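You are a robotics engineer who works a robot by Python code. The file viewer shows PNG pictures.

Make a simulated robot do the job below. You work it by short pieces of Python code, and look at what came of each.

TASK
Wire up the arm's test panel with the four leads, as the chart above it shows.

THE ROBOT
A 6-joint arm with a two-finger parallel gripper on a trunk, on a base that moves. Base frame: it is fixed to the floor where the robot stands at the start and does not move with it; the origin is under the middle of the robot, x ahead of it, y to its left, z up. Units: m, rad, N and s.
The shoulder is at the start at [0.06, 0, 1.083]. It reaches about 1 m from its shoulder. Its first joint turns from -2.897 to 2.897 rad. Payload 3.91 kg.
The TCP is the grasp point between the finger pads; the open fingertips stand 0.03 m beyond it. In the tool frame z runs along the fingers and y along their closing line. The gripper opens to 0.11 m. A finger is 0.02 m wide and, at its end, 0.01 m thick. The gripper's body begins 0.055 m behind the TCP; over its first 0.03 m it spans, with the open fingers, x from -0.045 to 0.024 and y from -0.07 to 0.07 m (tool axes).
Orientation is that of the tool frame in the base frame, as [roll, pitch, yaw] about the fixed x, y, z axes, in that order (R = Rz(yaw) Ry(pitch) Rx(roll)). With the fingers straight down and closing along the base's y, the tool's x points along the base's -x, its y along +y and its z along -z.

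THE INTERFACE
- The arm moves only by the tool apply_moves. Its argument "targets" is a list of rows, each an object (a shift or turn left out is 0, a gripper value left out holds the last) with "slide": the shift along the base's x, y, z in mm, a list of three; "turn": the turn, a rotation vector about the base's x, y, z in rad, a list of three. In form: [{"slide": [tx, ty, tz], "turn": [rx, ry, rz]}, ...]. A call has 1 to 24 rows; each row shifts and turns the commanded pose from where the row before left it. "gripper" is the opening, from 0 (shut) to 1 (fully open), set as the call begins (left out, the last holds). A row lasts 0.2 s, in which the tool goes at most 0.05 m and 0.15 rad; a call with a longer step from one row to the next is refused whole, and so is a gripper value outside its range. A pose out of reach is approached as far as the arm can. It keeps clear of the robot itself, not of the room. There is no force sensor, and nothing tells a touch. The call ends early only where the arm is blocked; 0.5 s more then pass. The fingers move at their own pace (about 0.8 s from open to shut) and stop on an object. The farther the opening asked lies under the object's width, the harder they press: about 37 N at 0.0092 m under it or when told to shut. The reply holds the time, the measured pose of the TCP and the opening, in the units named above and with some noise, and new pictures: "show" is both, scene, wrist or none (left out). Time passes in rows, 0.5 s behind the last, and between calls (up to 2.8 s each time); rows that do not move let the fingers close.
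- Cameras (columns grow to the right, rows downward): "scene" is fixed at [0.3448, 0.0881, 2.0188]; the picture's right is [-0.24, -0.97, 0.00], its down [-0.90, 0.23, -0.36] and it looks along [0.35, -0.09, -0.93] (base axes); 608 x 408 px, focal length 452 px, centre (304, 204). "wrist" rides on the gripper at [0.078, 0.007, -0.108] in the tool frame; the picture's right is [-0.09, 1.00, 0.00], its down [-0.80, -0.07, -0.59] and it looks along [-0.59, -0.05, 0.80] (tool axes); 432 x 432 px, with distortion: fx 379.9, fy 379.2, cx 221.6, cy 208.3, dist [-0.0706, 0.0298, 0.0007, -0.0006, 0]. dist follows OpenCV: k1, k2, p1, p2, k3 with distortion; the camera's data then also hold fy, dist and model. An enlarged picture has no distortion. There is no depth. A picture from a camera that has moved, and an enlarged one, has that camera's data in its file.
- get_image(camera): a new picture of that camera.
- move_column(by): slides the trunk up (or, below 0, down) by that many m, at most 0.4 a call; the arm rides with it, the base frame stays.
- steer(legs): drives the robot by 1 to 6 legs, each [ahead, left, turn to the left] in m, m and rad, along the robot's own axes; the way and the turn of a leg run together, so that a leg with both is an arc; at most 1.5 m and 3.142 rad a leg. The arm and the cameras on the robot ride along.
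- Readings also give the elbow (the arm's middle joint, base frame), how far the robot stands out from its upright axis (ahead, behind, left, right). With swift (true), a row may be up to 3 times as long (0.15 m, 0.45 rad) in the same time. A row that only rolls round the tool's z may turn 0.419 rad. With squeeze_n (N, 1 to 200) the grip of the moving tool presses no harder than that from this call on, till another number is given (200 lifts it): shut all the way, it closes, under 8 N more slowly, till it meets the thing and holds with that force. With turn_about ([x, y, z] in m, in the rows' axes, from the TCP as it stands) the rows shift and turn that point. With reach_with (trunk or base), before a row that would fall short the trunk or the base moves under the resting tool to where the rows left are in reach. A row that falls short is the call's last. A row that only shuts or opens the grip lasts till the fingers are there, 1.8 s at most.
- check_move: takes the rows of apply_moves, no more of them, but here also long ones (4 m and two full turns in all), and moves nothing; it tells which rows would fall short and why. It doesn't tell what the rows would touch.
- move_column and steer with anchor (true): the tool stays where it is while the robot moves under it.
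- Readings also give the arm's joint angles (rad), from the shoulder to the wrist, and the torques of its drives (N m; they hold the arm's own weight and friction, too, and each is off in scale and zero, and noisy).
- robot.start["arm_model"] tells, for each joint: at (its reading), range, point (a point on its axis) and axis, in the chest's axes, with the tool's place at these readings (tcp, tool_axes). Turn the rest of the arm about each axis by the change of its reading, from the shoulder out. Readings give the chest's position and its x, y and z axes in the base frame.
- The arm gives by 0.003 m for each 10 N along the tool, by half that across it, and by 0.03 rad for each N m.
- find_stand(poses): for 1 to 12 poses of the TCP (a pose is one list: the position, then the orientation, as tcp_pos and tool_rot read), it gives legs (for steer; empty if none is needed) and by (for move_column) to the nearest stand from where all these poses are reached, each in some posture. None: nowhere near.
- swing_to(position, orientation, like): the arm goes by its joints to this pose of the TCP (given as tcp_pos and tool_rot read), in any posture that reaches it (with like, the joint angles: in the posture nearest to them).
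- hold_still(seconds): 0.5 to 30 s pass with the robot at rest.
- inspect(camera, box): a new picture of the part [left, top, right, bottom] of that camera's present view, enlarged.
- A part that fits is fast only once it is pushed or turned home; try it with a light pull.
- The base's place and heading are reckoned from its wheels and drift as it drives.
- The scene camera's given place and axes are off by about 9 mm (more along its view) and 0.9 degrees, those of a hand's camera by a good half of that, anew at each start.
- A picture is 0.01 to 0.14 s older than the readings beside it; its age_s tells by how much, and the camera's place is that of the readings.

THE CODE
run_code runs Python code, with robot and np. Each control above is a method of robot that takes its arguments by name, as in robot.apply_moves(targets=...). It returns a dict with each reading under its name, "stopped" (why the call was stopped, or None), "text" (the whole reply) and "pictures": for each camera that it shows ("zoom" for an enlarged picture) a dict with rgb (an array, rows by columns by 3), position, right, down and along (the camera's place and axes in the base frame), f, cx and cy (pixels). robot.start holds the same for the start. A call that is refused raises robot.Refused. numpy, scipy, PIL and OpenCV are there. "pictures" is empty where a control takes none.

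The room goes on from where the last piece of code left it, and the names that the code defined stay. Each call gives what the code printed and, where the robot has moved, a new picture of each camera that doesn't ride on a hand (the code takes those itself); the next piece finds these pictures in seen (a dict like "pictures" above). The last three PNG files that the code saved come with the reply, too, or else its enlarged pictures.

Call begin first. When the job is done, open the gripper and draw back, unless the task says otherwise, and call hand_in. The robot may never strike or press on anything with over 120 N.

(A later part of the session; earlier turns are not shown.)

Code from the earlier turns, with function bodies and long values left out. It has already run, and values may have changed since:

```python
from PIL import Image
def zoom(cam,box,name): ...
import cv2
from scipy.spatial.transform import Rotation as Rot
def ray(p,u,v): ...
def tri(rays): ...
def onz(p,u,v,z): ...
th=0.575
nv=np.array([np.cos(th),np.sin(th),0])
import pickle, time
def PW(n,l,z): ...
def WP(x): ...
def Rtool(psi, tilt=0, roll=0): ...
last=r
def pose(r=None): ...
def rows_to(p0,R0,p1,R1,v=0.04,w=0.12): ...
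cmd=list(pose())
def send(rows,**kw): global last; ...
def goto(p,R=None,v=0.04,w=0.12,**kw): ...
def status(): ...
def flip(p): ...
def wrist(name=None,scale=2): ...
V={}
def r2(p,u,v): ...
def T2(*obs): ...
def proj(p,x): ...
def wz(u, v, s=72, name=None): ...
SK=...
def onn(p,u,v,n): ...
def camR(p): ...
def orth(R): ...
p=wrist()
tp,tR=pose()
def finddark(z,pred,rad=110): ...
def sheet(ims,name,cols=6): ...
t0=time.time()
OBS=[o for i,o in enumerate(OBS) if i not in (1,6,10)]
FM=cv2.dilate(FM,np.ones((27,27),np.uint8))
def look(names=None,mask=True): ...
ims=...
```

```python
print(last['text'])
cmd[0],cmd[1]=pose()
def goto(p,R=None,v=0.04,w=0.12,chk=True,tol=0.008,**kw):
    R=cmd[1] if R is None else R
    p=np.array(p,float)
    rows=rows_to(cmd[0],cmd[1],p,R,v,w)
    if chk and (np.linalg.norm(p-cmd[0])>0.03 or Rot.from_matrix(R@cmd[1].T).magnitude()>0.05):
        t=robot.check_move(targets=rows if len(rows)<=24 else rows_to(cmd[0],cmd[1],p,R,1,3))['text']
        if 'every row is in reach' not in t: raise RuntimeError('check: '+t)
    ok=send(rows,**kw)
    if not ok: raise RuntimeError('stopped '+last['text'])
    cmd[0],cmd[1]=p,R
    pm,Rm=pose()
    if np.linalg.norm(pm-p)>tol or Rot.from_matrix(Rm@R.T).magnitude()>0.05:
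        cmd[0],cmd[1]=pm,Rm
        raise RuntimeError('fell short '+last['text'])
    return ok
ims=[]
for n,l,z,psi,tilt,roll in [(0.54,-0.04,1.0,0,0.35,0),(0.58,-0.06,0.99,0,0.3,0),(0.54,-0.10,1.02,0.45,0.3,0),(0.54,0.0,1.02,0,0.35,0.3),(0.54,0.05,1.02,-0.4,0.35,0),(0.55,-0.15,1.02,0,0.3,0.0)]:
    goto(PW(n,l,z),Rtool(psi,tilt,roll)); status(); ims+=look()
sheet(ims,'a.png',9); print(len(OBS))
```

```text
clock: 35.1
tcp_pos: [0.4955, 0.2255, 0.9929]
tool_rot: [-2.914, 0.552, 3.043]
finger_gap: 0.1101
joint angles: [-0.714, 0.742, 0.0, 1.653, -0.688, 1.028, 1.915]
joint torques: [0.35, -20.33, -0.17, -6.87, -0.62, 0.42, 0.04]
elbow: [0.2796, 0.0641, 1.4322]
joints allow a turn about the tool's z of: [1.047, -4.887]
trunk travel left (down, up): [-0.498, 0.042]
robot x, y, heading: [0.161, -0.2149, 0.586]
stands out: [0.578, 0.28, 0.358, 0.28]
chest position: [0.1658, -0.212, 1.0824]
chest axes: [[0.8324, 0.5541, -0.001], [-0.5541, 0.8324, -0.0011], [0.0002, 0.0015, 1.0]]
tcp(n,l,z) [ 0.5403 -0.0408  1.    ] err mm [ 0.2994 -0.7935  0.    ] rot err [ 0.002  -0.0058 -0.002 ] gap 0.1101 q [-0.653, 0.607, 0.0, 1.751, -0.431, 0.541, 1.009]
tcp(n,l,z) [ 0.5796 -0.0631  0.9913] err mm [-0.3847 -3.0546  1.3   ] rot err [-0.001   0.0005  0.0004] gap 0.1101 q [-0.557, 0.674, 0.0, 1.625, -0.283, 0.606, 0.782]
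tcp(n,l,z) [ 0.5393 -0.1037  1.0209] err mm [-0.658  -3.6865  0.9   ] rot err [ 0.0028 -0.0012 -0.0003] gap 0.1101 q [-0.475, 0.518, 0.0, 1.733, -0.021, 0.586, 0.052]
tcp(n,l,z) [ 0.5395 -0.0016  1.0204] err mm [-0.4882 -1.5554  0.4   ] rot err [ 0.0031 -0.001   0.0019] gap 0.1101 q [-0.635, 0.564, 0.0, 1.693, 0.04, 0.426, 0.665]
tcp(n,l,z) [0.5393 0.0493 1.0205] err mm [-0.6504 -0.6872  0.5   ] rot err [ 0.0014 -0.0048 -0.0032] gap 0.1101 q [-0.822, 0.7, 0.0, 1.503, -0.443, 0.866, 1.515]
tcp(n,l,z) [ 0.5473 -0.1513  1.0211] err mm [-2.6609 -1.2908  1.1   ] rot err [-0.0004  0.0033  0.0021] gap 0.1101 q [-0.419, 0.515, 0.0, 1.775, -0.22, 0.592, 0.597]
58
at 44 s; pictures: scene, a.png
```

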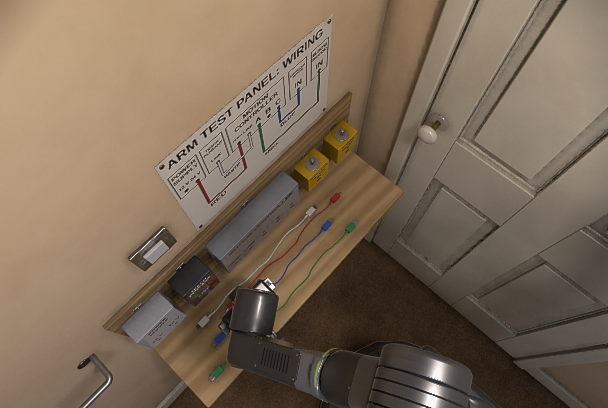

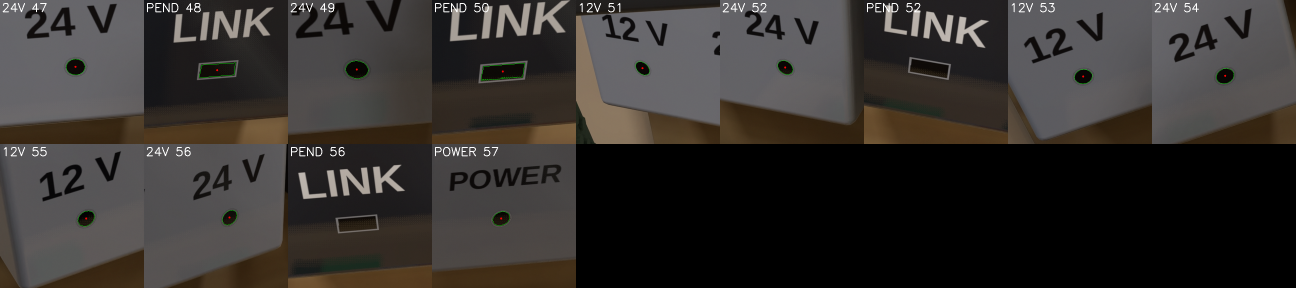

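```python
from scipy.optimize import least_squares
KS=list(SK)
def corr(c,d):
    q=dict(c); R=orth(camR(c)); q['position']=c['position']+R@d[:3]; R2=R@Rot.from_rotvec(d[3:6]).as_matrix()
    q['right'],q['down'],q['along']=R2.T
    if len(d)>6:
        q['f']=c['f']*(1+d[6])
        if 'fy' in c: q['fy']=c['fy']*(1+d[6])
    return q
def BA(obs,nf=7,verbose=True):
    def res(x):
        d=x[:nf]; P=x[nf:].reshape(-1,3); out=[]
        for o in obs:
            c=corr(o['cam'],d); X=P[KS.index(o['k'])]
            dist=(X-c['position'])@c['along']
            out+=list((proj(c,X)-o['uv'])/c['f']*dist*1000)
        out+=list(d[:3]/0.005*0.1)+list(d[3:6]/0.01*0.1)+list(d[6:]/0.01*0.1)
        return np.array(out)
    x0=np.r_[np.zeros(nf),np.array([SK[k] for k in KS]).ravel()]
    s=least_squares(res,x0,loss='soft_l1',f_scale=0.3,x_scale=0.001)
    e=s.fun[:2*len(obs)].reshape(-1,2)
    if verbose:
        print('d',s.x[:nf],'rms',np.sqrt((e**2).mean()))
        for k,X in zip(KS,s.x[nf:].reshape(-1,3)): print(k,WP(X))
    return s.x[:nf],dict(zip(KS,s.x[nf:].reshape(-1,3))),e
D,SKn,e=BA(OBS,7)
for i,(o,ee) in enumerate(zip(OBS,e)): print(i,o['k'],np.round(ee,2),end=' | ')
print(); D6,SK6,e=BA(OBS,6)
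```

```text
d [-0.0081  0.0042 -0.0074  0.0066 -0.0009  0.0028  0.0078] rms 0.5548082782551678
12V [0.6506 0.0337 0.9448]
24V [ 0.6516 -0.0161  0.945 ]
PEND [ 0.6513 -0.1094  0.9471]
POWER [ 0.6548 -0.2092  0.9455]
LINK [ 0.657  -0.2599  0.945 ]
A [ 0.6584 -0.31    0.9447]
B [ 0.6599 -0.3598  0.9444]
C [ 0.6614 -0.41    0.944 ]
SH [ 0.6646 -0.5148  0.9436]
EL [ 0.6683 -0.6308  0.9428]
0 B [ 0.   -0.32] | 1 SH [ 0.24 -0.41] | 2 EL [ 1.08 -0.37] | 3 SH [-0.31  0.05] | 4 EL [-0.32 -0.05] | 5 C [ 0.77 -0.13] | 6 SH [-0.08 -0.12] | 7 EL [-0.21 -0.01] | 8 LINK [-0.88 -0.15] | 9 A [-0.6  -0.23] | 10 B [-0.55 -0.27] | 11 C [-0.33 -0.31] | 12 A [-0.88 -0.23] | 13 B [-1.32 -0.19] | 14 C [-1.47 -0.17] | 15 POWER [0.01 1.52] | 16 LINK [0.99 0.84] | 17 A [1.15 0.69] | 18 B [1.01 0.68] | 19 A [ 0.43 -0.01] | 20 B [0.24 0.06] | 21 C [0.36 0.24] | 22 SH [0.1  0.07] | 23 LINK [ 0.39 -0.63] | 24 A [ 0.54 -0.51] | 25 B [ 0.37 -0.4 ] | 26 LINK [0.86 0.06] | 27 A [0.98 0.09] | 28 B [0.84 0.22] | 29 LINK [-0.5  0.1] | 30 A [-0.25  0.21] | 31 B [-0.29  0.4 ] | 32 A [-0.05  0.33] | 33 B [-0.04  0.66] | 34 C [0.17 0.97] | 35 SH [-0.02  1.23] | 36 EL [0.18 1.72] | 37 POWER [-0.37  0.28] | 38 LINK [-0.12  0.21] | 39 A [-0.18  0.2 ] | 40 PEND [ 0.25 -0.38] | 41 POWER [0.78 0.04] | 42 POWER [-0.16 -0.66] | 43 LINK [-0.19 -0.6 ] | 44 A [-0.11 -0.47] | 45 B [-0.24 -0.27] | 46 C [-0.22 -0.02] | 47 24V [-0.37  0.87] | 48 PEND [-0.36 -0.01] | 49 24V [1.13 0.55] | 50 PEND [-0.01  0.22] | 51 12V [0.15 0.08] | 52 24V [ 0.04 -0.27] | 53 12V [-0.42  0.12] | 54 24V [-0.28 -0.18] | 55 12V [ 0.12 -0.14] | 56 24V [ 0.09 -0.2 ] | 57 POWER [ 0.15 -1.68] | 
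d [-0.0079  0.0041 -0.005   0.0064 -0.0015  0.0028] rms 0.5565628834990247
12V [0.6506 0.0336 0.9449]
24V [ 0.6516 -0.0162  0.945 ]
PEND [ 0.652  -0.1096  0.9467]
POWER [ 0.6548 -0.2092  0.9456]
LINK [ 0.657 -0.26   0.945]
A [ 0.6584 -0.31    0.9448]
B [ 0.6597 -0.3597  0.9445]
C [ 0.6612 -0.41    0.9441]
SH [ 0.6645 -0.5148  0.9437]
EL [ 0.668  -0.6307  0.943 ]
at 44 s; pictures: none, as the robot has not moved
```

```python
D=D6; SK=SK6
def grip(g,sq=None,n=1):
    global last
    kw={} if sq is None else {'squeeze_n':sq}
    last=robot.apply_moves(targets=[{'slide':[0,0,0]}]*n,gripper=float(g),**kw); return last['finger_gap']
def tool_of(c):
    # tool pose from nominal camera data
    Rt=orth(camR(c))@MR.T; return c['position']-Rt@MP,Rt
MPs=[];MRs=[]
for o in OBS:
    tp,tR=o['pose']; MPs.append(tR.T@(o['cam']['position']-tp)); MRs.append(tR.T@camR(o['cam']))
MP=np.mean(MPs,0); MR=orth(np.mean(MRs,0)); print(MP,np.std(MPs,0),MR)
goto(PW(0.55,-0.30,1.02),Rtool(0,0.3))
def drawtool(z,pts,name,Dd=None,col=(255,0,0)):
    tp,tR=tool_of(z); im=cv2.resize(z['rgb'],(864,864),interpolation=cv2.INTER_CUBIC)
    im=np.clip(im.astype(float)*1.6,0,255).astype(np.uint8)
    for dd,col in ((np.zeros(6),(0,0,255)),(D,(255,0,0))):
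        c=corr(z,dd)
        for q in pts:
            u,v=proj(c,tp+tR@np.array(q)); cv2.circle(im,(int(u*2+.5),int(v*2+.5)),4,col,-1)
    Image.fromarray(im).save(name)
g=grip(0.2); print(g)
w=wrist('a.png')
zf=wz(210,260,144)
drawtool(zf,[(x,y*g/2,z) for x in(-.01,.01) for y in(-1,1) for z in (0.03,0.0)],'b.png')
g0=grip(0.0,20); print(g0)
zf0=wz(210,260,144)
drawtool(zf0,[(x,y*g0/2,z) for x in(-.01,.01) for y in(-1,1) for z in (0.03,0.0)],'c.png')
```

```text
[ 0.0774  0.0061 -0.109 ] [0.0007 0.001  0.001 ] [[ 0.0882  0.8011 -0.592 ]
 [-0.9961  0.0712 -0.052 ]
 [ 0.0005  0.5943  0.8042]]
0.0222
0.0
at 49 s; pictures: scene, a.png, b.png, c.png
```

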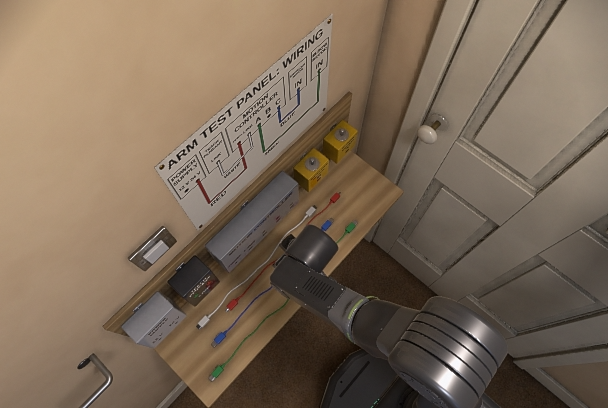

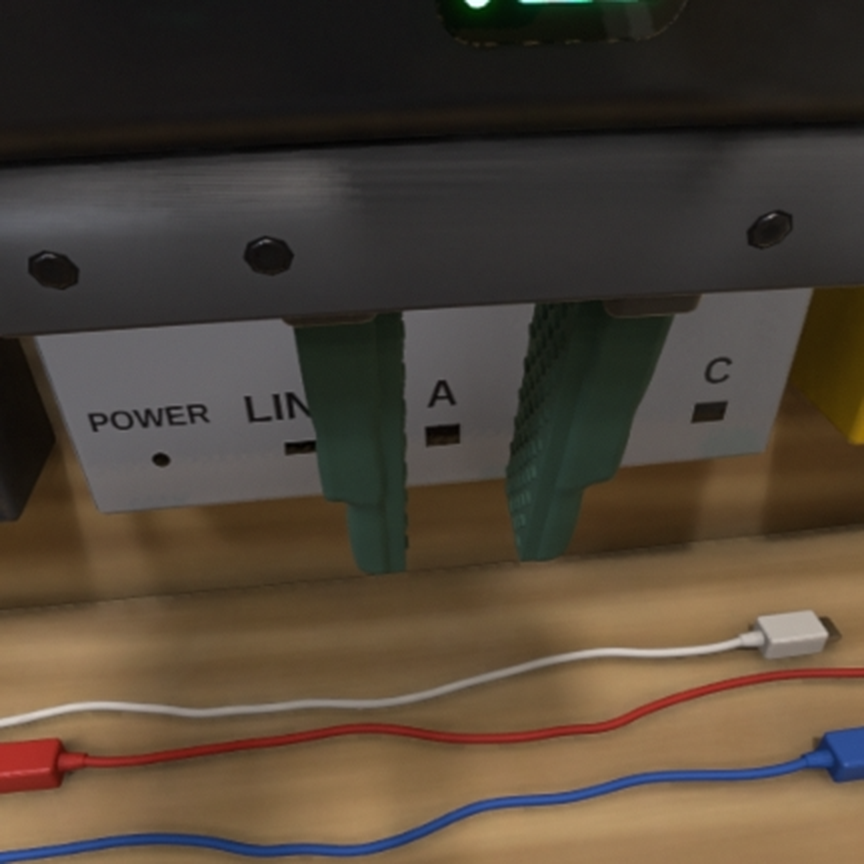

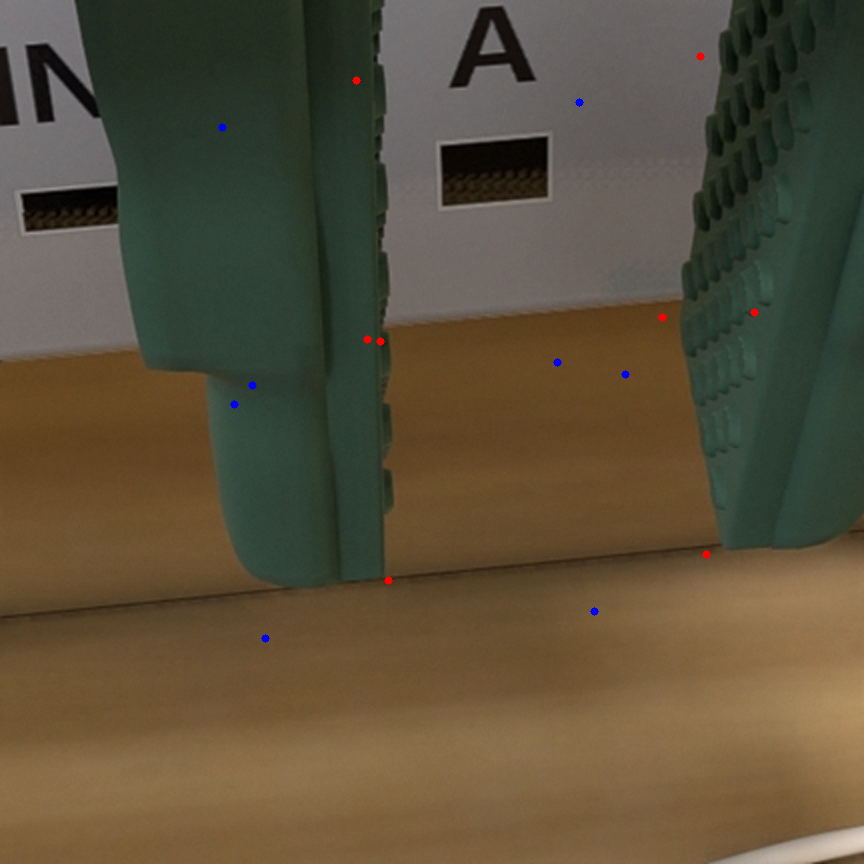

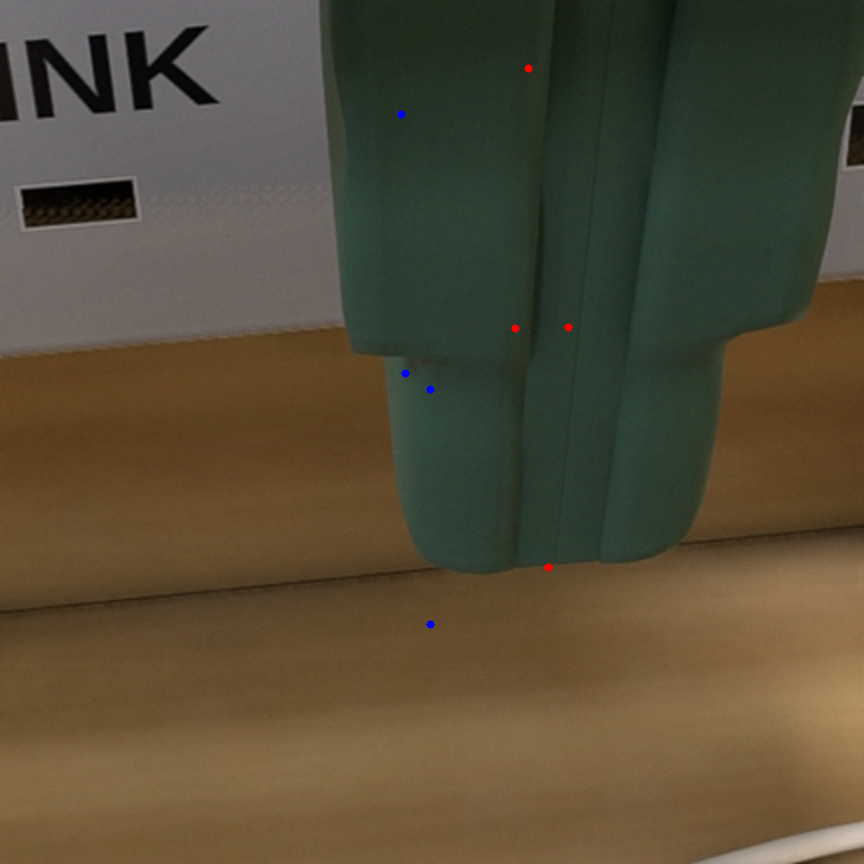

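```python
def hold(s=0.5):
    global last
    last=robot.hold_still(seconds=s); return last
grip(1.0)
goto(PW(0.55,-0.42,1.02),Rtool(0,0.3)); status()
for i in range(5):
    w=wrist(); tp,tR=pose(); print(tR.T@(w['position']-tp), WP(w['position']))
    hold(); status()
goto(PW(0.55,-0.418,1.02),Rtool(0,0.3)); status(); hold(); status(); hold(); status()
goto(PW(0.55,-0.416,1.02),Rtool(0,0.3)); status(); hold(); status(); hold(); status()
goto(PW(0.55,-0.418,1.02),Rtool(0,0.3)); status(); hold(); status(); hold(); status()
print(last['text'])
```

```text
tcp(n,l,z) [ 0.5495 -0.4215  1.0215] err mm [-0.4782 -1.5352  1.5   ] rot err [ 0.0026  0.0005 -0.0006] gap 0.1103 q [0.225, 0.531, 0.0, 1.682, 0.108, 0.637, -0.29]
[ 0.0775  0.0049 -0.1089] [ 0.4432 -0.4168  1.1025]
tcp(n,l,z) [ 0.5496 -0.4214  1.0218] err mm [-0.3694 -1.3674  1.8   ] rot err [ 0.0005  0.0003 -0.0012] gap 0.1103 q [0.223, 0.531, 0.0, 1.684, 0.103, 0.635, -0.284]
[ 0.0777  0.0048 -0.1083] [ 0.4434 -0.4165  1.1023]
tcp(n,l,z) [ 0.5496 -0.4214  1.0218] err mm [-0.3694 -1.3674  1.8   ] rot err [ 0.0005  0.0003 -0.0012] gap 0.1103 q [0.223, 0.531, 0.0, 1.684, 0.103, 0.635, -0.284]
[ 0.0778  0.0048 -0.1083] [ 0.4433 -0.4165  1.1023]
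tcp(n,l,z) [ 0.5497 -0.4213  1.0218] err mm [-0.315  -1.2834  1.8   ] rot err [ 0.0005  0.0003 -0.0012] gap 0.1103 q [0.223, 0.531, 0.0, 1.684, 0.103, 0.635, -0.284]
[ 0.0778  0.0047 -0.1083] [ 0.4433 -0.4165  1.1023]
tcp(n,l,z) [ 0.5497 -0.4213  1.0218] err mm [-0.315  -1.2834  1.8   ] rot err [ 0.0005  0.0003 -0.0012] gap 0.1103 q [0.223, 0.531, 0.0, 1.684, 0.103, 0.635, -0.284]
[ 0.0778  0.0047 -0.1083] [ 0.4433 -0.4165  1.1023]
tcp(n,l,z) [ 0.5497 -0.4213  1.0218] err mm [-0.315  -1.2834  1.8   ] rot err [ 0.0005  0.0003 -0.0012] gap 0.1103 q [0.223, 0.531, 0.0, 1.684, 0.103, 0.635, -0.284]
tcp(n,l,z) [ 0.5493 -0.4201  1.022 ] err mm [-0.7191 -2.0683  2.    ] rot err [ 0.0005  0.0003 -0.0012] gap 0.1103 q [0.218, 0.529, 0.0, 1.686, 0.101, 0.635, -0.278]
tcp(n,l,z) [ 0.549  -0.419   1.0221] err mm [-0.9554 -0.9618  2.1   ] rot err [ 0.0005  0.0003 -0.0012] gap 0.1103 q [0.22, 0.529, 0.0, 1.686, 0.101, 0.634, -0.279]
tcp(n,l,z) [ 0.5493 -0.4186  1.0225] err mm [-0.7379 -0.6262  2.5   ] rot err [ 0.0005  0.0003 -0.0012] gap 0.1103 q [0.218, 0.529, 0.0, 1.686, 0.101, 0.634, -0.278]
tcp(n,l,z) [ 0.5494 -0.4187  1.0217] err mm [-0.5701 -2.7349  1.7   ] rot err [ 0.0005  0.0003 -0.0012] gap 0.1103 q [0.215, 0.529, 0.0, 1.688, 0.099, 0.632, -0.272]
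tcp(n,l,z) [ 0.5493 -0.4188  1.0216] err mm [-0.7084 -2.7645  1.6   ] rot err [ 0.0005  0.0003 -0.0012] gap 0.1103 q [0.215, 0.529, 0.0, 1.688, 0.099, 0.632, -0.272]
tcp(n,l,z) [ 0.5493 -0.4188  1.0216] err mm [-0.7084 -2.7645  1.6   ] rot err [ 0.0005  0.0003 -0.0012] gap 0.1103 q [0.215, 0.529, 0.0, 1.688, 0.099, 0.632, -0.272]
tcp(n,l,z) [ 0.5487 -0.4193  1.0201] err mm [-1.3113 -1.327   0.1   ] rot err [ 0.0005  0.0003 -0.0012] gap 0.1103 q [0.218, 0.531, 0.0, 1.688, 0.101, 0.632, -0.278]
tcp(n,l,z) [ 0.5487 -0.4192  1.0202] err mm [-1.2569 -1.2431  0.2   ] rot err [ 0.0005  0.0003 -0.0012] gap 0.1103 q [0.218, 0.529, 0.0, 1.688, 0.101, 0.632, -0.278]
tcp(n,l,z) [ 0.5487 -0.4192  1.0201] err mm [-1.2569 -1.2431  0.1   ] rot err [ 0.0005  0.0003 -0.0012] gap 0.1103 q [0.218, 0.531, 0.0, 1.688, 0.101, 0.632, -0.278]
clock: 58.4
tcp_pos: [0.6885, -0.0534, 1.0201]
tool_rot: [3.141, 0.3, -2.568]
finger_gap: 0.1103
joint angles: [0.218, 0.531, 0.0, 1.688, 0.101, 0.632, -0.278]
joint torques: [0.0, -17.11, -0.44, -7.72, -0.48, -0.25, 0.04]
elbow: [0.3791, -0.1171, 1.4779]
trunk travel left (down, up): [-0.498, 0.042]
robot x, y, heading: [0.161, -0.2149, 0.588]
stands out: [0.551, 0.28, 0.28, 0.28]
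chest position: [0.1664, -0.2133, 1.0833]
chest axes: [[0.8324, 0.5541, -0.0009], [-0.5541, 0.8324, 0.0004], [0.001, 0.0002, 1.0]]
at 58 s; pictures: scene
```

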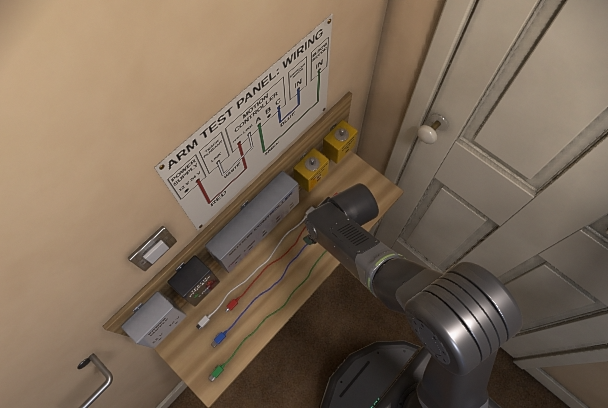

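```python
base=PW(0.55,-0.418,1.02)
ref=None
for dn,dl,dz in [(0,0,0),(0,1,0),(0,2,0),(0,3,0),(0,2,0),(0,1,0),(0,0,0),(0,0,1),(0,0,2),(0,0,1),(0,0,0),(2,0,0),(0,0,0),(0,0.5,0),(0,0,0.5)]:
    goto(base+PW(dn,dl,dz)/1000); hold(1.0)
    w=wrist(); u,v=proj(corr(w,D),SK['C']); z=wz(u,v); b=finddark(z,proj(corr(z,D),SK['C']))
    if ref is None: ref=z; refp=pose()[0]
    # image-only shift: use the first picture's camera pose with this picture's intrinsics
    c=dict(z); 
    for a in ('position','right','down','along'): c[a]=ref[a]
    X=onn(corr(c,D),*b[1],WP(SK['C'])[0]); X2=onn(corr(z,D),*b[1],WP(SK['C'])[0])
    if (dn,dl,dz)==(0,0,0) and ref is z: X0=X
    print((dn,dl,dz),'tcp',np.round(WP(pose()[0]-refp)*1000,2),'cam',np.round(WP(z['position']-ref['position'])*1000,2),'camrot',np.round(Rot.from_matrix(orth(camR(z))@orth(camR(ref)).T).as_rotvec()*1000,1),'img',np.round(-WP(X-X0)*1000,2),'sock',np.round(WP(X2-SK['C'])*1000,2))
```

```text
(0, 0, 0) tcp [0. 0. 0.] cam [0. 0. 0.] camrot [0. 0. 0.] img [-0. -0. -0.] sock [-0.    0.07 -1.03]
(0, 1, 0) tcp [-0.08 -0.31  1.2 ] cam [-0.02 -0.58  0.2 ] camrot [0.9 1.6 1.5] img [-0.    1.06  0.  ] sock [ 0.   -0.98 -1.14]
(0, 2, 0) tcp [1.52 0.69 0.3 ] cam [0.19 0.11 0.2 ] camrot [-0.  -0.3  0.6] img [ 0.    1.42 -0.5 ] sock [-0.   -1.13 -0.11]
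(0, 3, 0) tcp [0.63 2.81 0.6 ] cam [ 0.31  1.95 -0.5 ] camrot [ 0.6 -0.2  1.9] img [ 0.    2.93 -0.89] sock [-0.   -0.42 -0.28]
(0, 2, 0) tcp [1.41 2.54 1.4 ] cam [0.41 0.81 0.2 ] camrot [-0.  -0.2  1.9] img [ 0.    1.85 -0.45] sock [-0.   -0.57 -0.05]
(0, 1, 0) tcp [1.43 0.74 1.  ] cam [ 1.19  0.18 -0.8 ] camrot [ 0.4 -0.8  2.2] img [-0.    0.8  -0.98] sock [ 0.   -0.05  0.28]
(0, 0, 0) tcp [0.94 0.35 1.3 ] cam [ 0.75 -0.13  0.3 ] camrot [-0.9  0.6  1.9] img [-0.    0.43 -1.01] sock [-0.   -0.14  0.47]
(0, 0, 1) tcp [ 0.18 -0.83  0.7 ] cam [ 0.6 -1.1  1.6] camrot [-1.1  1.8  1.7] img [ 0.   -0.24  0.84] sock [ 0.   -0.4  -0.55]
(0, 0, 2) tcp [ 0.39 -0.49  1.  ] cam [ 0.81 -0.77  1.9 ] camrot [-1.1  1.7  1.7] img [0.   0.11 1.32] sock [ 0.   -0.42 -0.54]
(0, 0, 1) tcp [ 1.28 -0.23  2.  ] cam [ 1.9  -1.11  1.8 ] camrot [1.2 1.4 1.2] img [ 0.   -0.64  1.06] sock [-0.    0.16  0.88]
(0, 0, 0) tcp [ 1.17 -0.76  0.5 ] cam [ 1.68 -1.45  0.1 ] camrot [-0.6 -0.9  2.4] img [ 0.   -0.78 -0.13] sock [-0.   -0.2   0.51]
(2, 0, 0) tcp [3.52 0.1  0.1 ] cam [ 4.3  -0.17  0.2 ] camrot [0.2 1.3 1.3] img [-0.    0.28  0.84] sock [0.   0.14 1.07]
(0, 0, 0) tcp [ 1.43 -0.92  0.3 ] cam [1.9  0.91 0.7 ] camrot [-0.4  1.7  2. ] img [ 0.    0.36 -0.13] sock [-0.    1.19  0.61]
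(0, 0.5, 0) tcp [ 1.43 -0.92  0.3 ] cam [1.9  0.91 0.7 ] camrot [-0.4  1.5  2. ] img [ 0.    0.36 -0.09] sock [-0.    1.18  0.61]
(0, 0, 0.5) tcp [ 1.43 -0.92  0.3 ] cam [1.9  0.91 0.7 ] camrot [-0.4  1.6  2. ] img [-0.    0.35 -0.11] sock [-0.    1.19  0.61]
at 80 s; pictures: scene, 232_zoom.png, 236_zoom.png, 240_zoom.png
```

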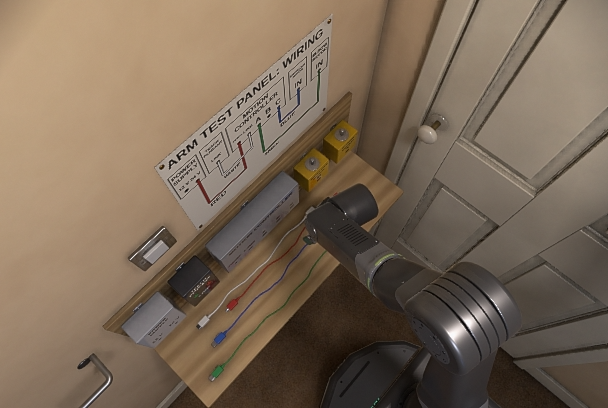

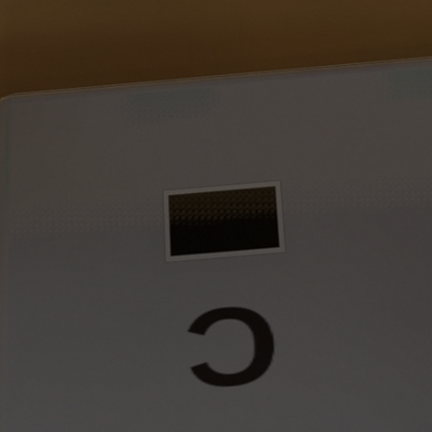

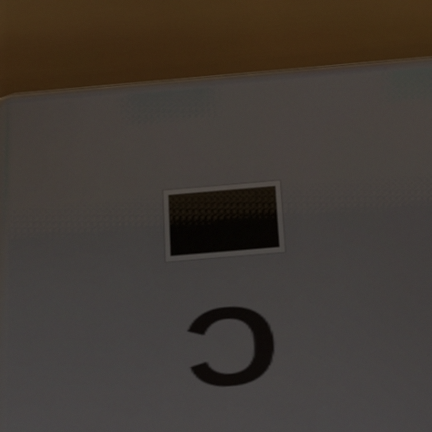

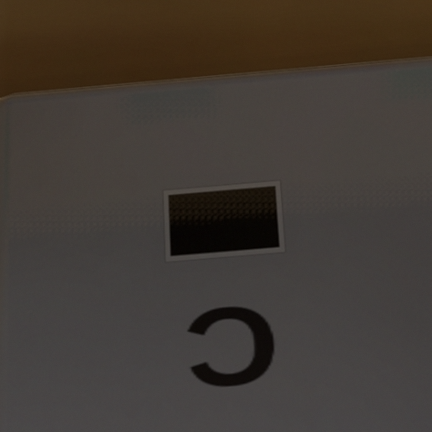

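```python
goto(PW(0.50,-0.30,1.05),Rtool(0,0.2))
last=robot.move_column(by=-0.2,anchor=True); status(); print(last['text'])
cmd[0],cmd[1]=pose()
goto(PW(0.52,-0.10,1.0),Rtool(0,0.0)); hold(); status(); V['t1']=wrist('a.png')
goto(PW(0.52,-0.30,1.0),Rtool(0,0.0)); hold(); status(); V['t2']=wrist('b.png')
goto(PW(0.52,-0.50,1.0),Rtool(0,0.0)); hold(); status(); V['t3']=wrist('c.png')
```

```text
tcp(n,l,z) [ 0.5006 -0.3023  1.0535] err mm [ 0.6232 -2.2625  3.5   ] rot err [-0.0008 -0.0017 -0.0017] gap 0.1103 q [-0.072, 0.148, 0.0, 1.461, -0.017, 1.332, 0.091]
clock: 84.8
tcp_pos: [0.5845, 0.0186, 1.0535]
tool_rot: [-3.14, 0.201, -2.568]
finger_gap: 0.1103
joint angles: [-0.072, 0.148, 0.0, 1.461, -0.017, 1.332, 0.091]
joint torques: [0.09, -10.17, -0.38, -9.97, -0.71, -0.22, 0.01]
elbow: [0.225, -0.1722, 1.3189]
trunk travel left (down, up): [-0.298, 0.242]
robot x, y, heading: [0.161, -0.2149, 0.588]
stands out: [0.51, 0.28, 0.28, 0.28]
chest position: [0.1668, -0.2132, 0.8842]
chest axes: [[0.8324, 0.5541, -0.0004], [-0.5541, 0.8324, 0.0], [0.0003, 0.0002, 1.0]]
tcp(n,l,z) [ 0.5195 -0.1     1.0007] err mm [-0.5384  0.0214  0.7   ] rot err [ 0.0033 -0.0003 -0.0014] gap 0.1103 q [-0.496, 0.377, 0.0, 1.326, 0.002, 1.435, 0.508]
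tcp(n,l,z) [ 0.5183 -0.3014  0.9993] err mm [-1.6909 -1.45   -0.7   ] rot err [ 0.0033 -0.0003 -0.0014] gap 0.1103 q [-0.059, 0.309, 0.0, 1.415, 0.003, 1.415, 0.072]
tcp(n,l,z) [ 0.5186 -0.5003  0.9991] err mm [-1.3797 -0.295  -0.9   ] rot err [ 0.0033 -0.0003 -0.0014] gap 0.1103 q [0.37, 0.44, 0.0, 1.241, 0.003, 1.459, -0.358]
at 92 s; pictures: scene, a.png, b.png, c.png
```

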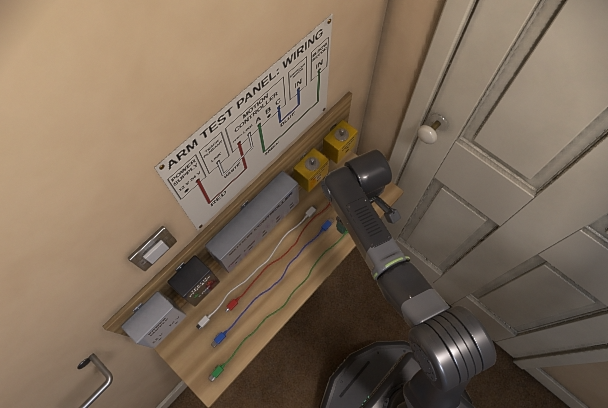

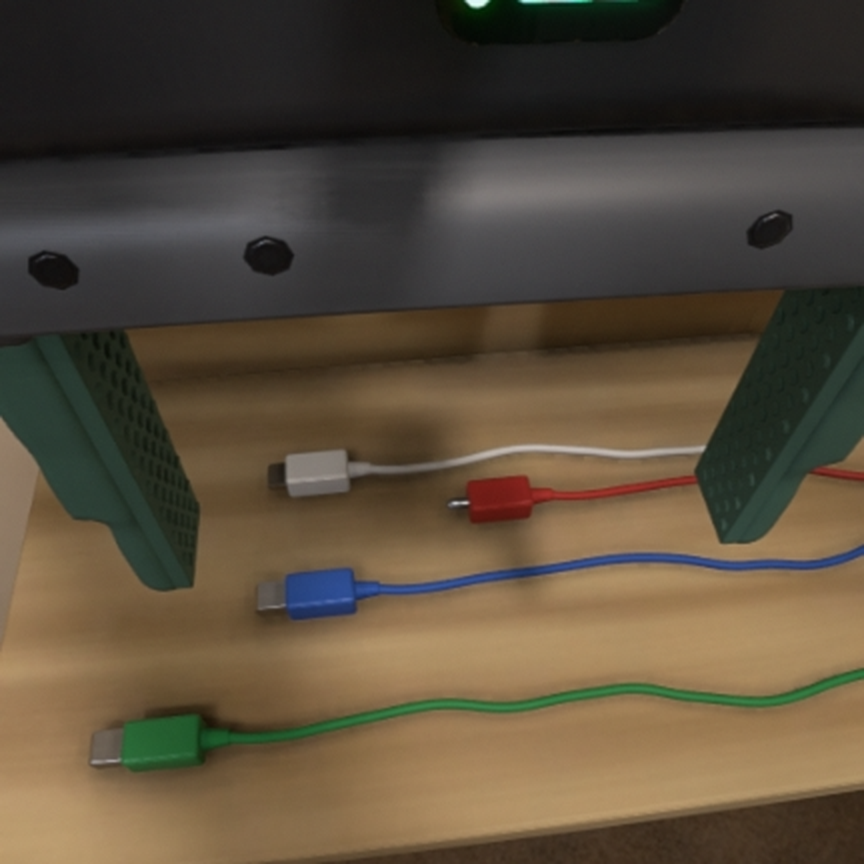

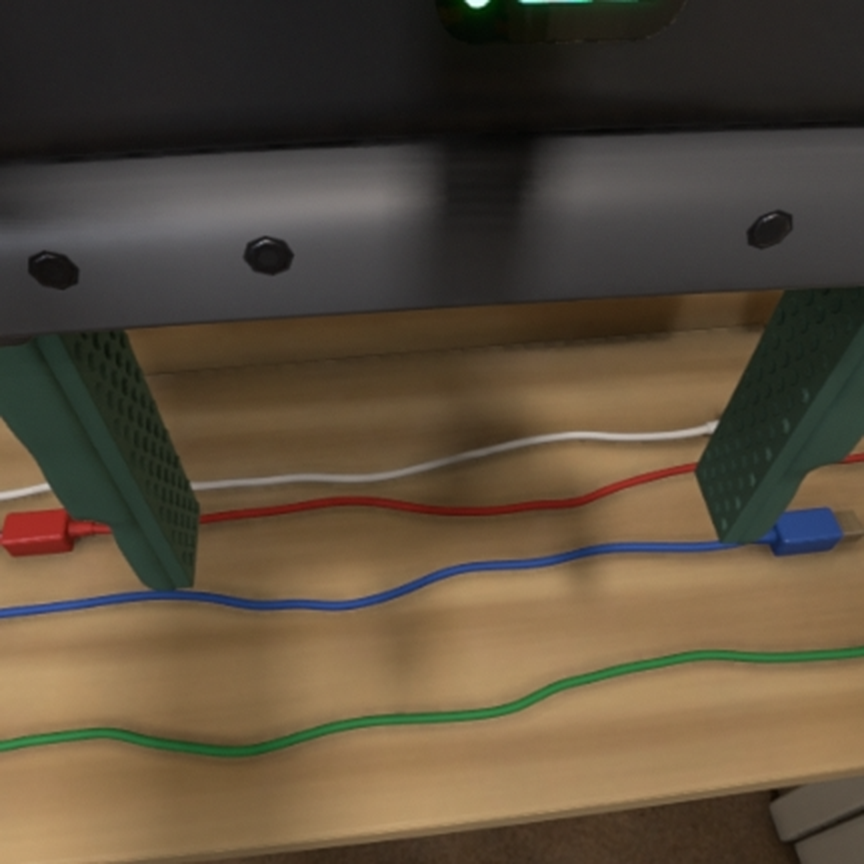

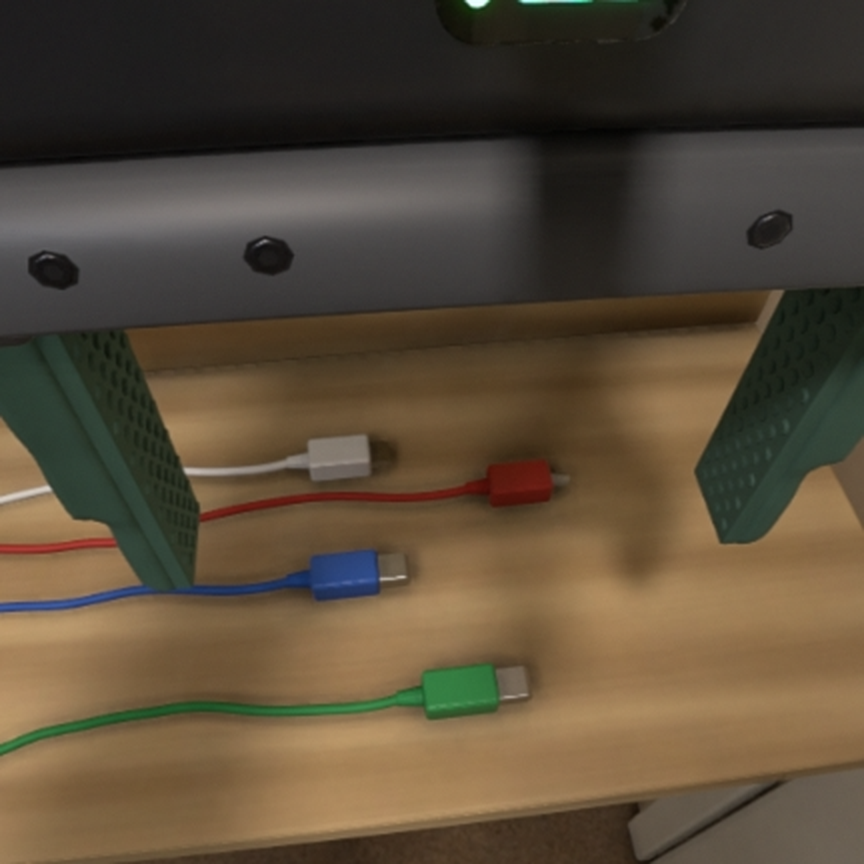

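```python
def C(p): return corr(p,D)
def T2(*obs):
    x,e=tri([r2(C(V[k]),u,v) for k,u,v in obs]); return WP(x),np.round(np.array(e)*1000,2)
print('blueR tip',T2(('t3',380,554),('s3',357,818)))
print('redL tip',T2(('t1',448,503),('s2',606,762),('s1',123,805)))
print('redR tip',T2(('t3',570,480),('s3',524,757)))
print('shelf back R',T2(('t3',757,323),('s3',685,633)))
print('shelf back L',T2(('t1',83,386),('s2',257,690)))
ZG={}
def zoomat(X,s=72,name=None,w=None):
    w=w or wrist(); u,v=proj(C(w),X); z=wz(u,v,s,name); z['cmd']=(cmd[0].copy(),cmd[1].copy()); return z
w=wrist()
PL0={k:onz(C(w),u/2,v/2,0.833) for k,u,v in [('gR',470,690),('bR',355,573),('rR',525,482),('wR',345,457)]}
for k in PL0: print(k,WP(PL0[k])); ZG[k]=[zoomat(PL0[k],w=w)]
goto(PW(0.52,-0.50,0.92),Rtool(0,0.6)); hold(); w=wrist('a.png'); V['t4']=w
for k in PL0: ZG[k].append(zoomat(PL0[k],90,w=w))
goto(PW(0.54,-0.50,0.96),Rtool(-1.4,0.1)); hold(); w=wrist('b.png'); V['t5']=w
for k in PL0: ZG[k].append(zoomat(PL0[k],90,w=w))
sheet([cv2.resize(ZG[k][i]['rgb'],(300,300)) for i in range(3) for k in PL0],'c.png',4)
```

```text
blueR tip (array([ 0.5904, -0.4819,  0.8313]), array([0.38, 0.38]))
redL tip (array([ 0.6156, -0.1118,  0.8265]), array([0.94, 0.67, 0.31]))
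redR tip (array([ 0.6219, -0.5688,  0.8281]), array([0.42, 0.42]))
shelf back R (array([ 0.7182, -0.6943,  0.8223]), array([1.05, 1.05]))
shelf back L (array([0.7454, 0.0883, 0.7851]), array([3.85, 3.85]))
gR [ 0.5293 -0.5113  0.833 ]
bR [ 0.5814 -0.4711  0.833 ]
rR [ 0.619  -0.5471  0.833 ]
wR [ 0.64   -0.4689  0.833 ]
at 98 s; pictures: scene, a.png, b.png, c.png
```

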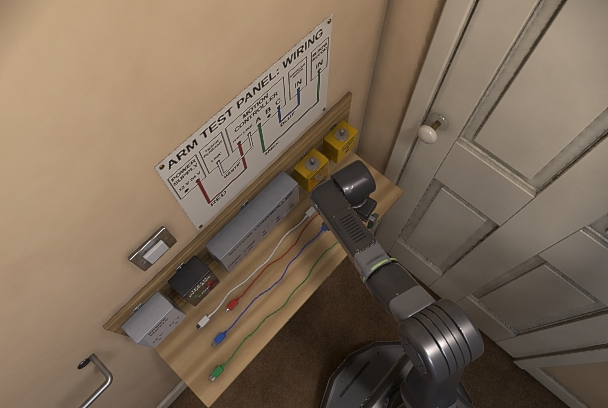

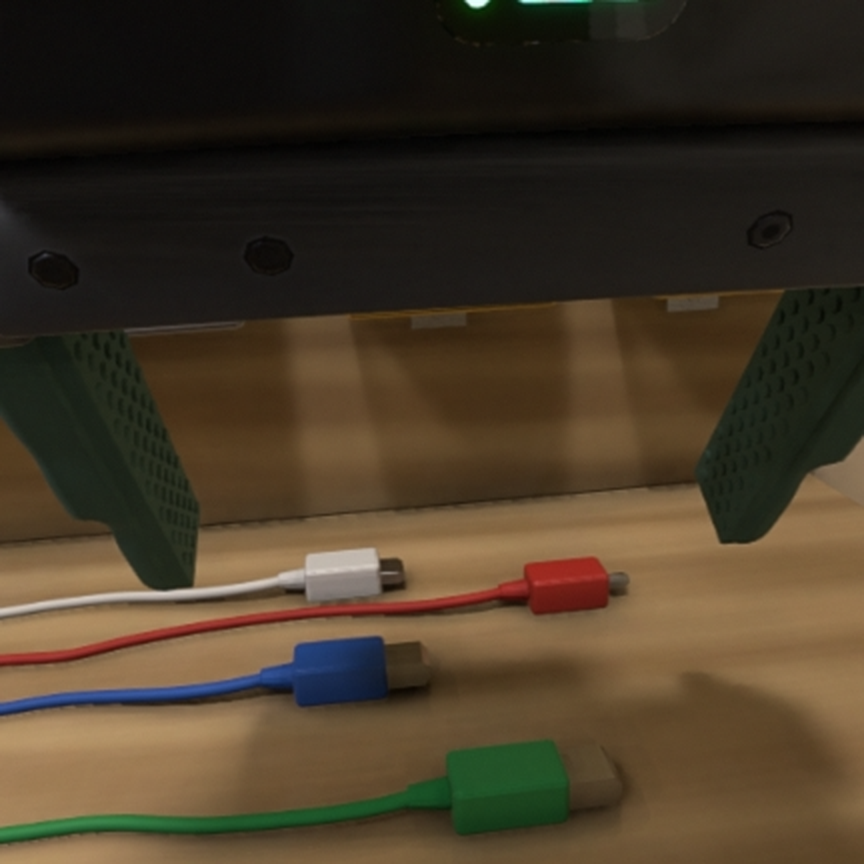

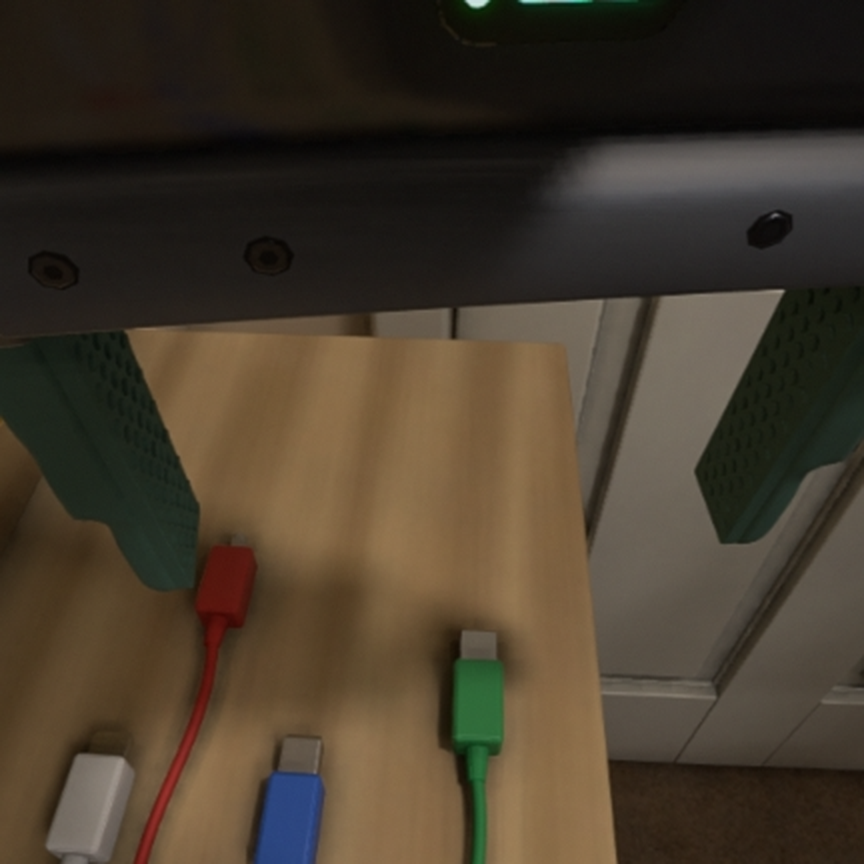

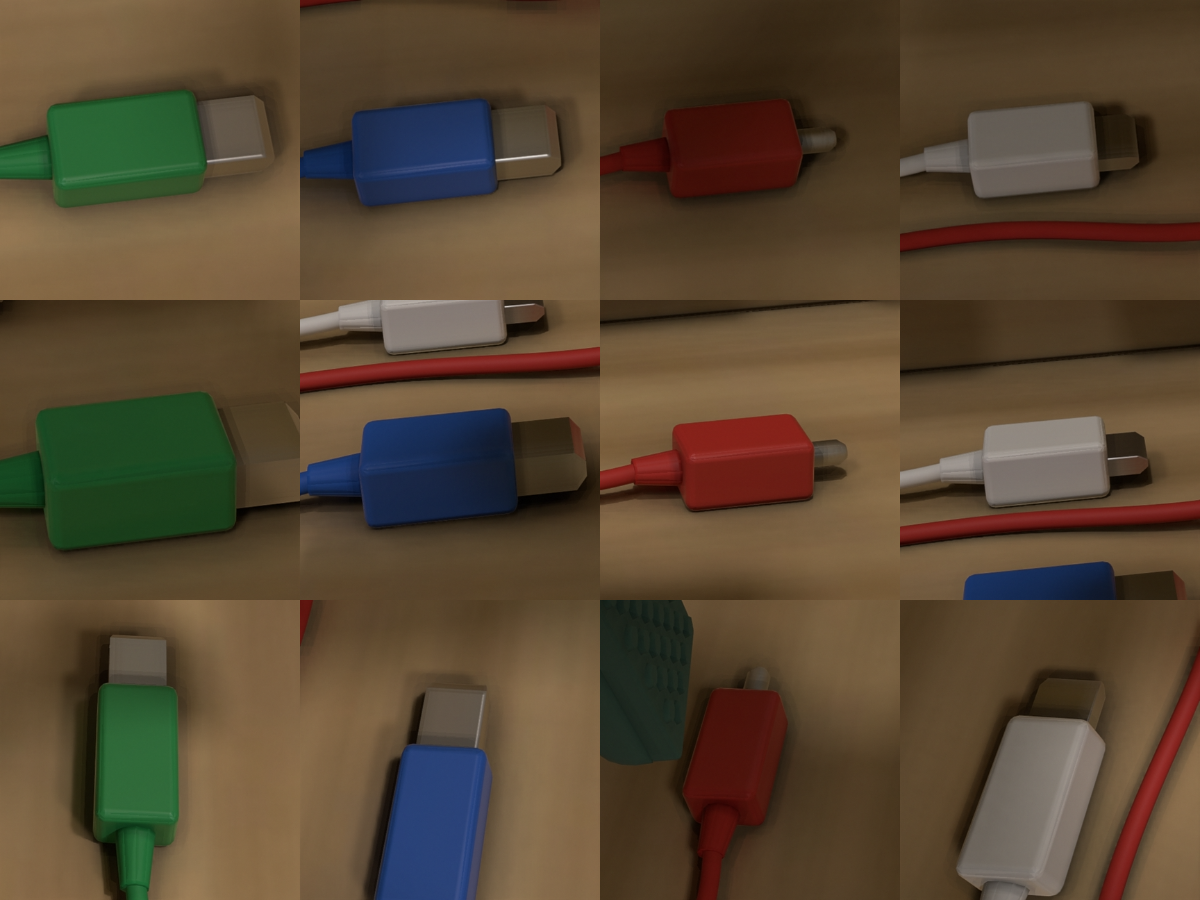

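```python
from scipy.spatial import ConvexHull
def colmask(rgb,col):
    x=cv2.GaussianBlur(rgb.astype(np.float32),(0,0),1.0)+1; R,G,B=x[...,0],x[...,1],x[...,2]
    if col=='g': m=(G/R>1.45)&(G/B>1.45)
    if col=='b': m=(B/R>1.35)&(B/G>1.15)
    if col=='r': m=(R/G>2.1)
    if col=='w': m=(B/R>0.76)&(R>=G*0.97)&(R>45)
    return cv2.morphologyEx(m.astype(np.uint8),cv2.MORPH_OPEN,np.ones((3,3),np.uint8))
def projN(c,X):
    d=X-c['position']; x=d@c['right'];y=d@c['down'];z=d@c['along']
    return np.c_[c['cx']+c['f']*x/z,c['cy']+c['f']*y/z],z
def sdpoly(P,pts):
    h=ConvexHull(P); Q=P[h.vertices]; A=Q; B=np.roll(Q,-1,0)
    AB=B-A; t=np.clip(((pts[:,None]-A)*AB).sum(2)/(AB**2).sum(1),0,1)
    d=np.linalg.norm(pts[:,None]-A-t[...,None]*AB,axis=2).min(1)
    ins=((pts@h.equations[:,:2].T+h.equations[:,2])<0).all(1)
    return np.where(ins,-d,d)
RB=0.0013
def bodypts(dim,r=RB):
    L,W_,H=dim[:3]; return np.array([(x,y,z) for x in(-L+r,-r) for y in(-W_/2+r,W_/2-r) for z in(-H/2+r,H/2-r)])
def reliefpts(dim):
    a=np.linspace(0,2*np.pi,16,endpoint=False); L=dim[0]
    return np.r_[np.c_[np.full(16,-L),0.0035*np.cos(a),0.0035*np.sin(a)],np.c_[np.full(16,-L-0.009),0.0026*np.cos(a),0.0026*np.sin(a)]]
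def sd_model(c,X,R,dim,pts):
    P,z=projN(c,X+bodypts(dim)@R.T); s=sdpoly(P,pts)-RB*c['f']/z.mean()
    return s*z.mean()/c['f']*1000
def contour_pts(z,col,X,R,dim,band=2.5,c=None,nofinger=True):
    c=c or C(z); m=colmask(z['rgb'],col)
    cs,_=cv2.findContours(m,cv2.RETR_EXTERNAL,cv2.CHAIN_APPROX_NONE)
    pts=np.concatenate([q[:,0,:] for q in cs if len(q)>40]).astype(float)
    pts=pts[(pts>2).all(1)&(pts<429).all(1)]
    s=sd_model(c,X,R,dim,pts); pts=pts[np.abs(s)<band]
    P,zz=projN(c,X+reliefpts(dim)@R.T); pts=pts[sdpoly(P,pts)*zz.mean()/c['f']*1000>1.2]
    return pts[::2]
def Rplug(psi,pitch=0,roll=0): return Rot.from_euler('ZYX',[th+psi,-pitch,roll]).as_matrix()
TIP={'g':(0.012,0.012,0.008),'b':(0.012,0.012,0.008),'w':(0.008,0.012,0.004),'r':(0.008,0.005,0.005)}
def overlay(z,X,R,dim,col,c=None,pts=None,gain=1.5,S=864):
    c=c or C(z); k=S/432
    im=np.clip(cv2.resize(z['rgb'],(S,S),interpolation=cv2.INTER_CUBIC).astype(float)*gain,0,255).astype(np.uint8)
    def box(x0,x1,W_,H,colr):
        Q=np.array([(x,y,zz) for x in(x0,x1) for y in(-W_/2,W_/2) for zz in(-H/2,H/2)]); P=(projN(c,X+Q@R.T)[0]+.5)*k-.5
        for i in range(8):
            for b in(1,2,4):
                if not i&b: cv2.line(im,tuple(np.round(P[i]*8).astype(int)),tuple(np.round(P[i|b]*8).astype(int)),colr,1,cv2.LINE_AA,3)
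    box(-dim[0],0,dim[1],dim[2],(255,255,0)); t=TIP[col]; box(0,t[0],t[1],t[2],(0,255,255))
    if pts is not None:
        for q in pts: cv2.circle(im,tuple(((q+.5)*k).astype(int)),1,(255,0,255),-1)
    return im
DIM={}; ims=[]
for k in PL0:
    col=k[0]; X=PL0[k].copy(); X[2]=0.828; X=X+PW(0,-0.008,0); psi=-np.pi/2+0.03; dim=np.array([0.026,0.016,0.013])
    x=np.r_[X,psi,dim,np.zeros(6)]
    for band in (5,2.5,1.2):
        def cam(i,x):
            c=C(ZG[k][i]); c=dict(c); c['position']=c['position']+c['right']*x[7+2*i]+c['down']*x[8+2*i]; return c
        PTS=[contour_pts(ZG[k][i],col,x[:3],Rplug(x[3]),x[4:7],band,cam(i,x)) for i in range(3)]
        f=lambda x: np.r_[np.concatenate([sd_model(cam(i,x),x[:3],Rplug(x[3]),x[4:7],PTS[i]) for i in range(3)]),x[7:]*1000*0.5]
        s=least_squares(f,x,loss='soft_l1',f_scale=0.15,x_scale=np.r_[[.001]*3,.03,[.001]*9]); x=s.x
    print(k,WP(x[:3]),x[3],x[4:7]*1000,x[7:]*1000,'rms',np.sqrt((s.fun**2).mean()),'bottom',x[2]-x[6]/2)
    DIM[col]=x[4:7].copy()
    ims+=[overlay(ZG[k][i],x[:3],Rplug(x[3]),x[4:7],col,cam(i,x),S=400) for i in range(3)]
sheet(ims[:6],'a.png',3); sheet(ims[6:],'b.png',3)
```

```text
gR [ 0.5317 -0.5232  0.828 ] -1.5424377964379186 [65.127  14.952  13.4729] [ 2.2056 -0.0545  0.1503 -0.4494  0.3524  0.4073] rms 0.2008851778534786 bottom 0.8212277634550815
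bR [ 0.5845 -0.4828  0.8277] -1.5460046461977048 [27.1537 14.9791 13.4468] [ 3.0999 -0.1876  0.8807 -0.2788  0.3733  0.1523] rms 0.15184260065973174 bottom 0.8209356849625155
rR [ 0.6234 -0.5603  0.8277] -1.5402563057631176 [25.7212 15.3474 13.2566] [ 1.8003 -0.1377 -0.0405 -0.243   0.0769  1.1648] rms 0.08565776825073336 bottom 0.8210381415274334
wR [ 0.6422 -0.4782  0.8313] -1.543389499996038 [26.2806 14.9259 12.7268] [-0.0107  0.0648 -2.5663 -1.6802  0.031   2.8854] rms 0.19548118977210976 bottom 0.8249609685496692
at 98 s; pictures: a.png, b.png
```

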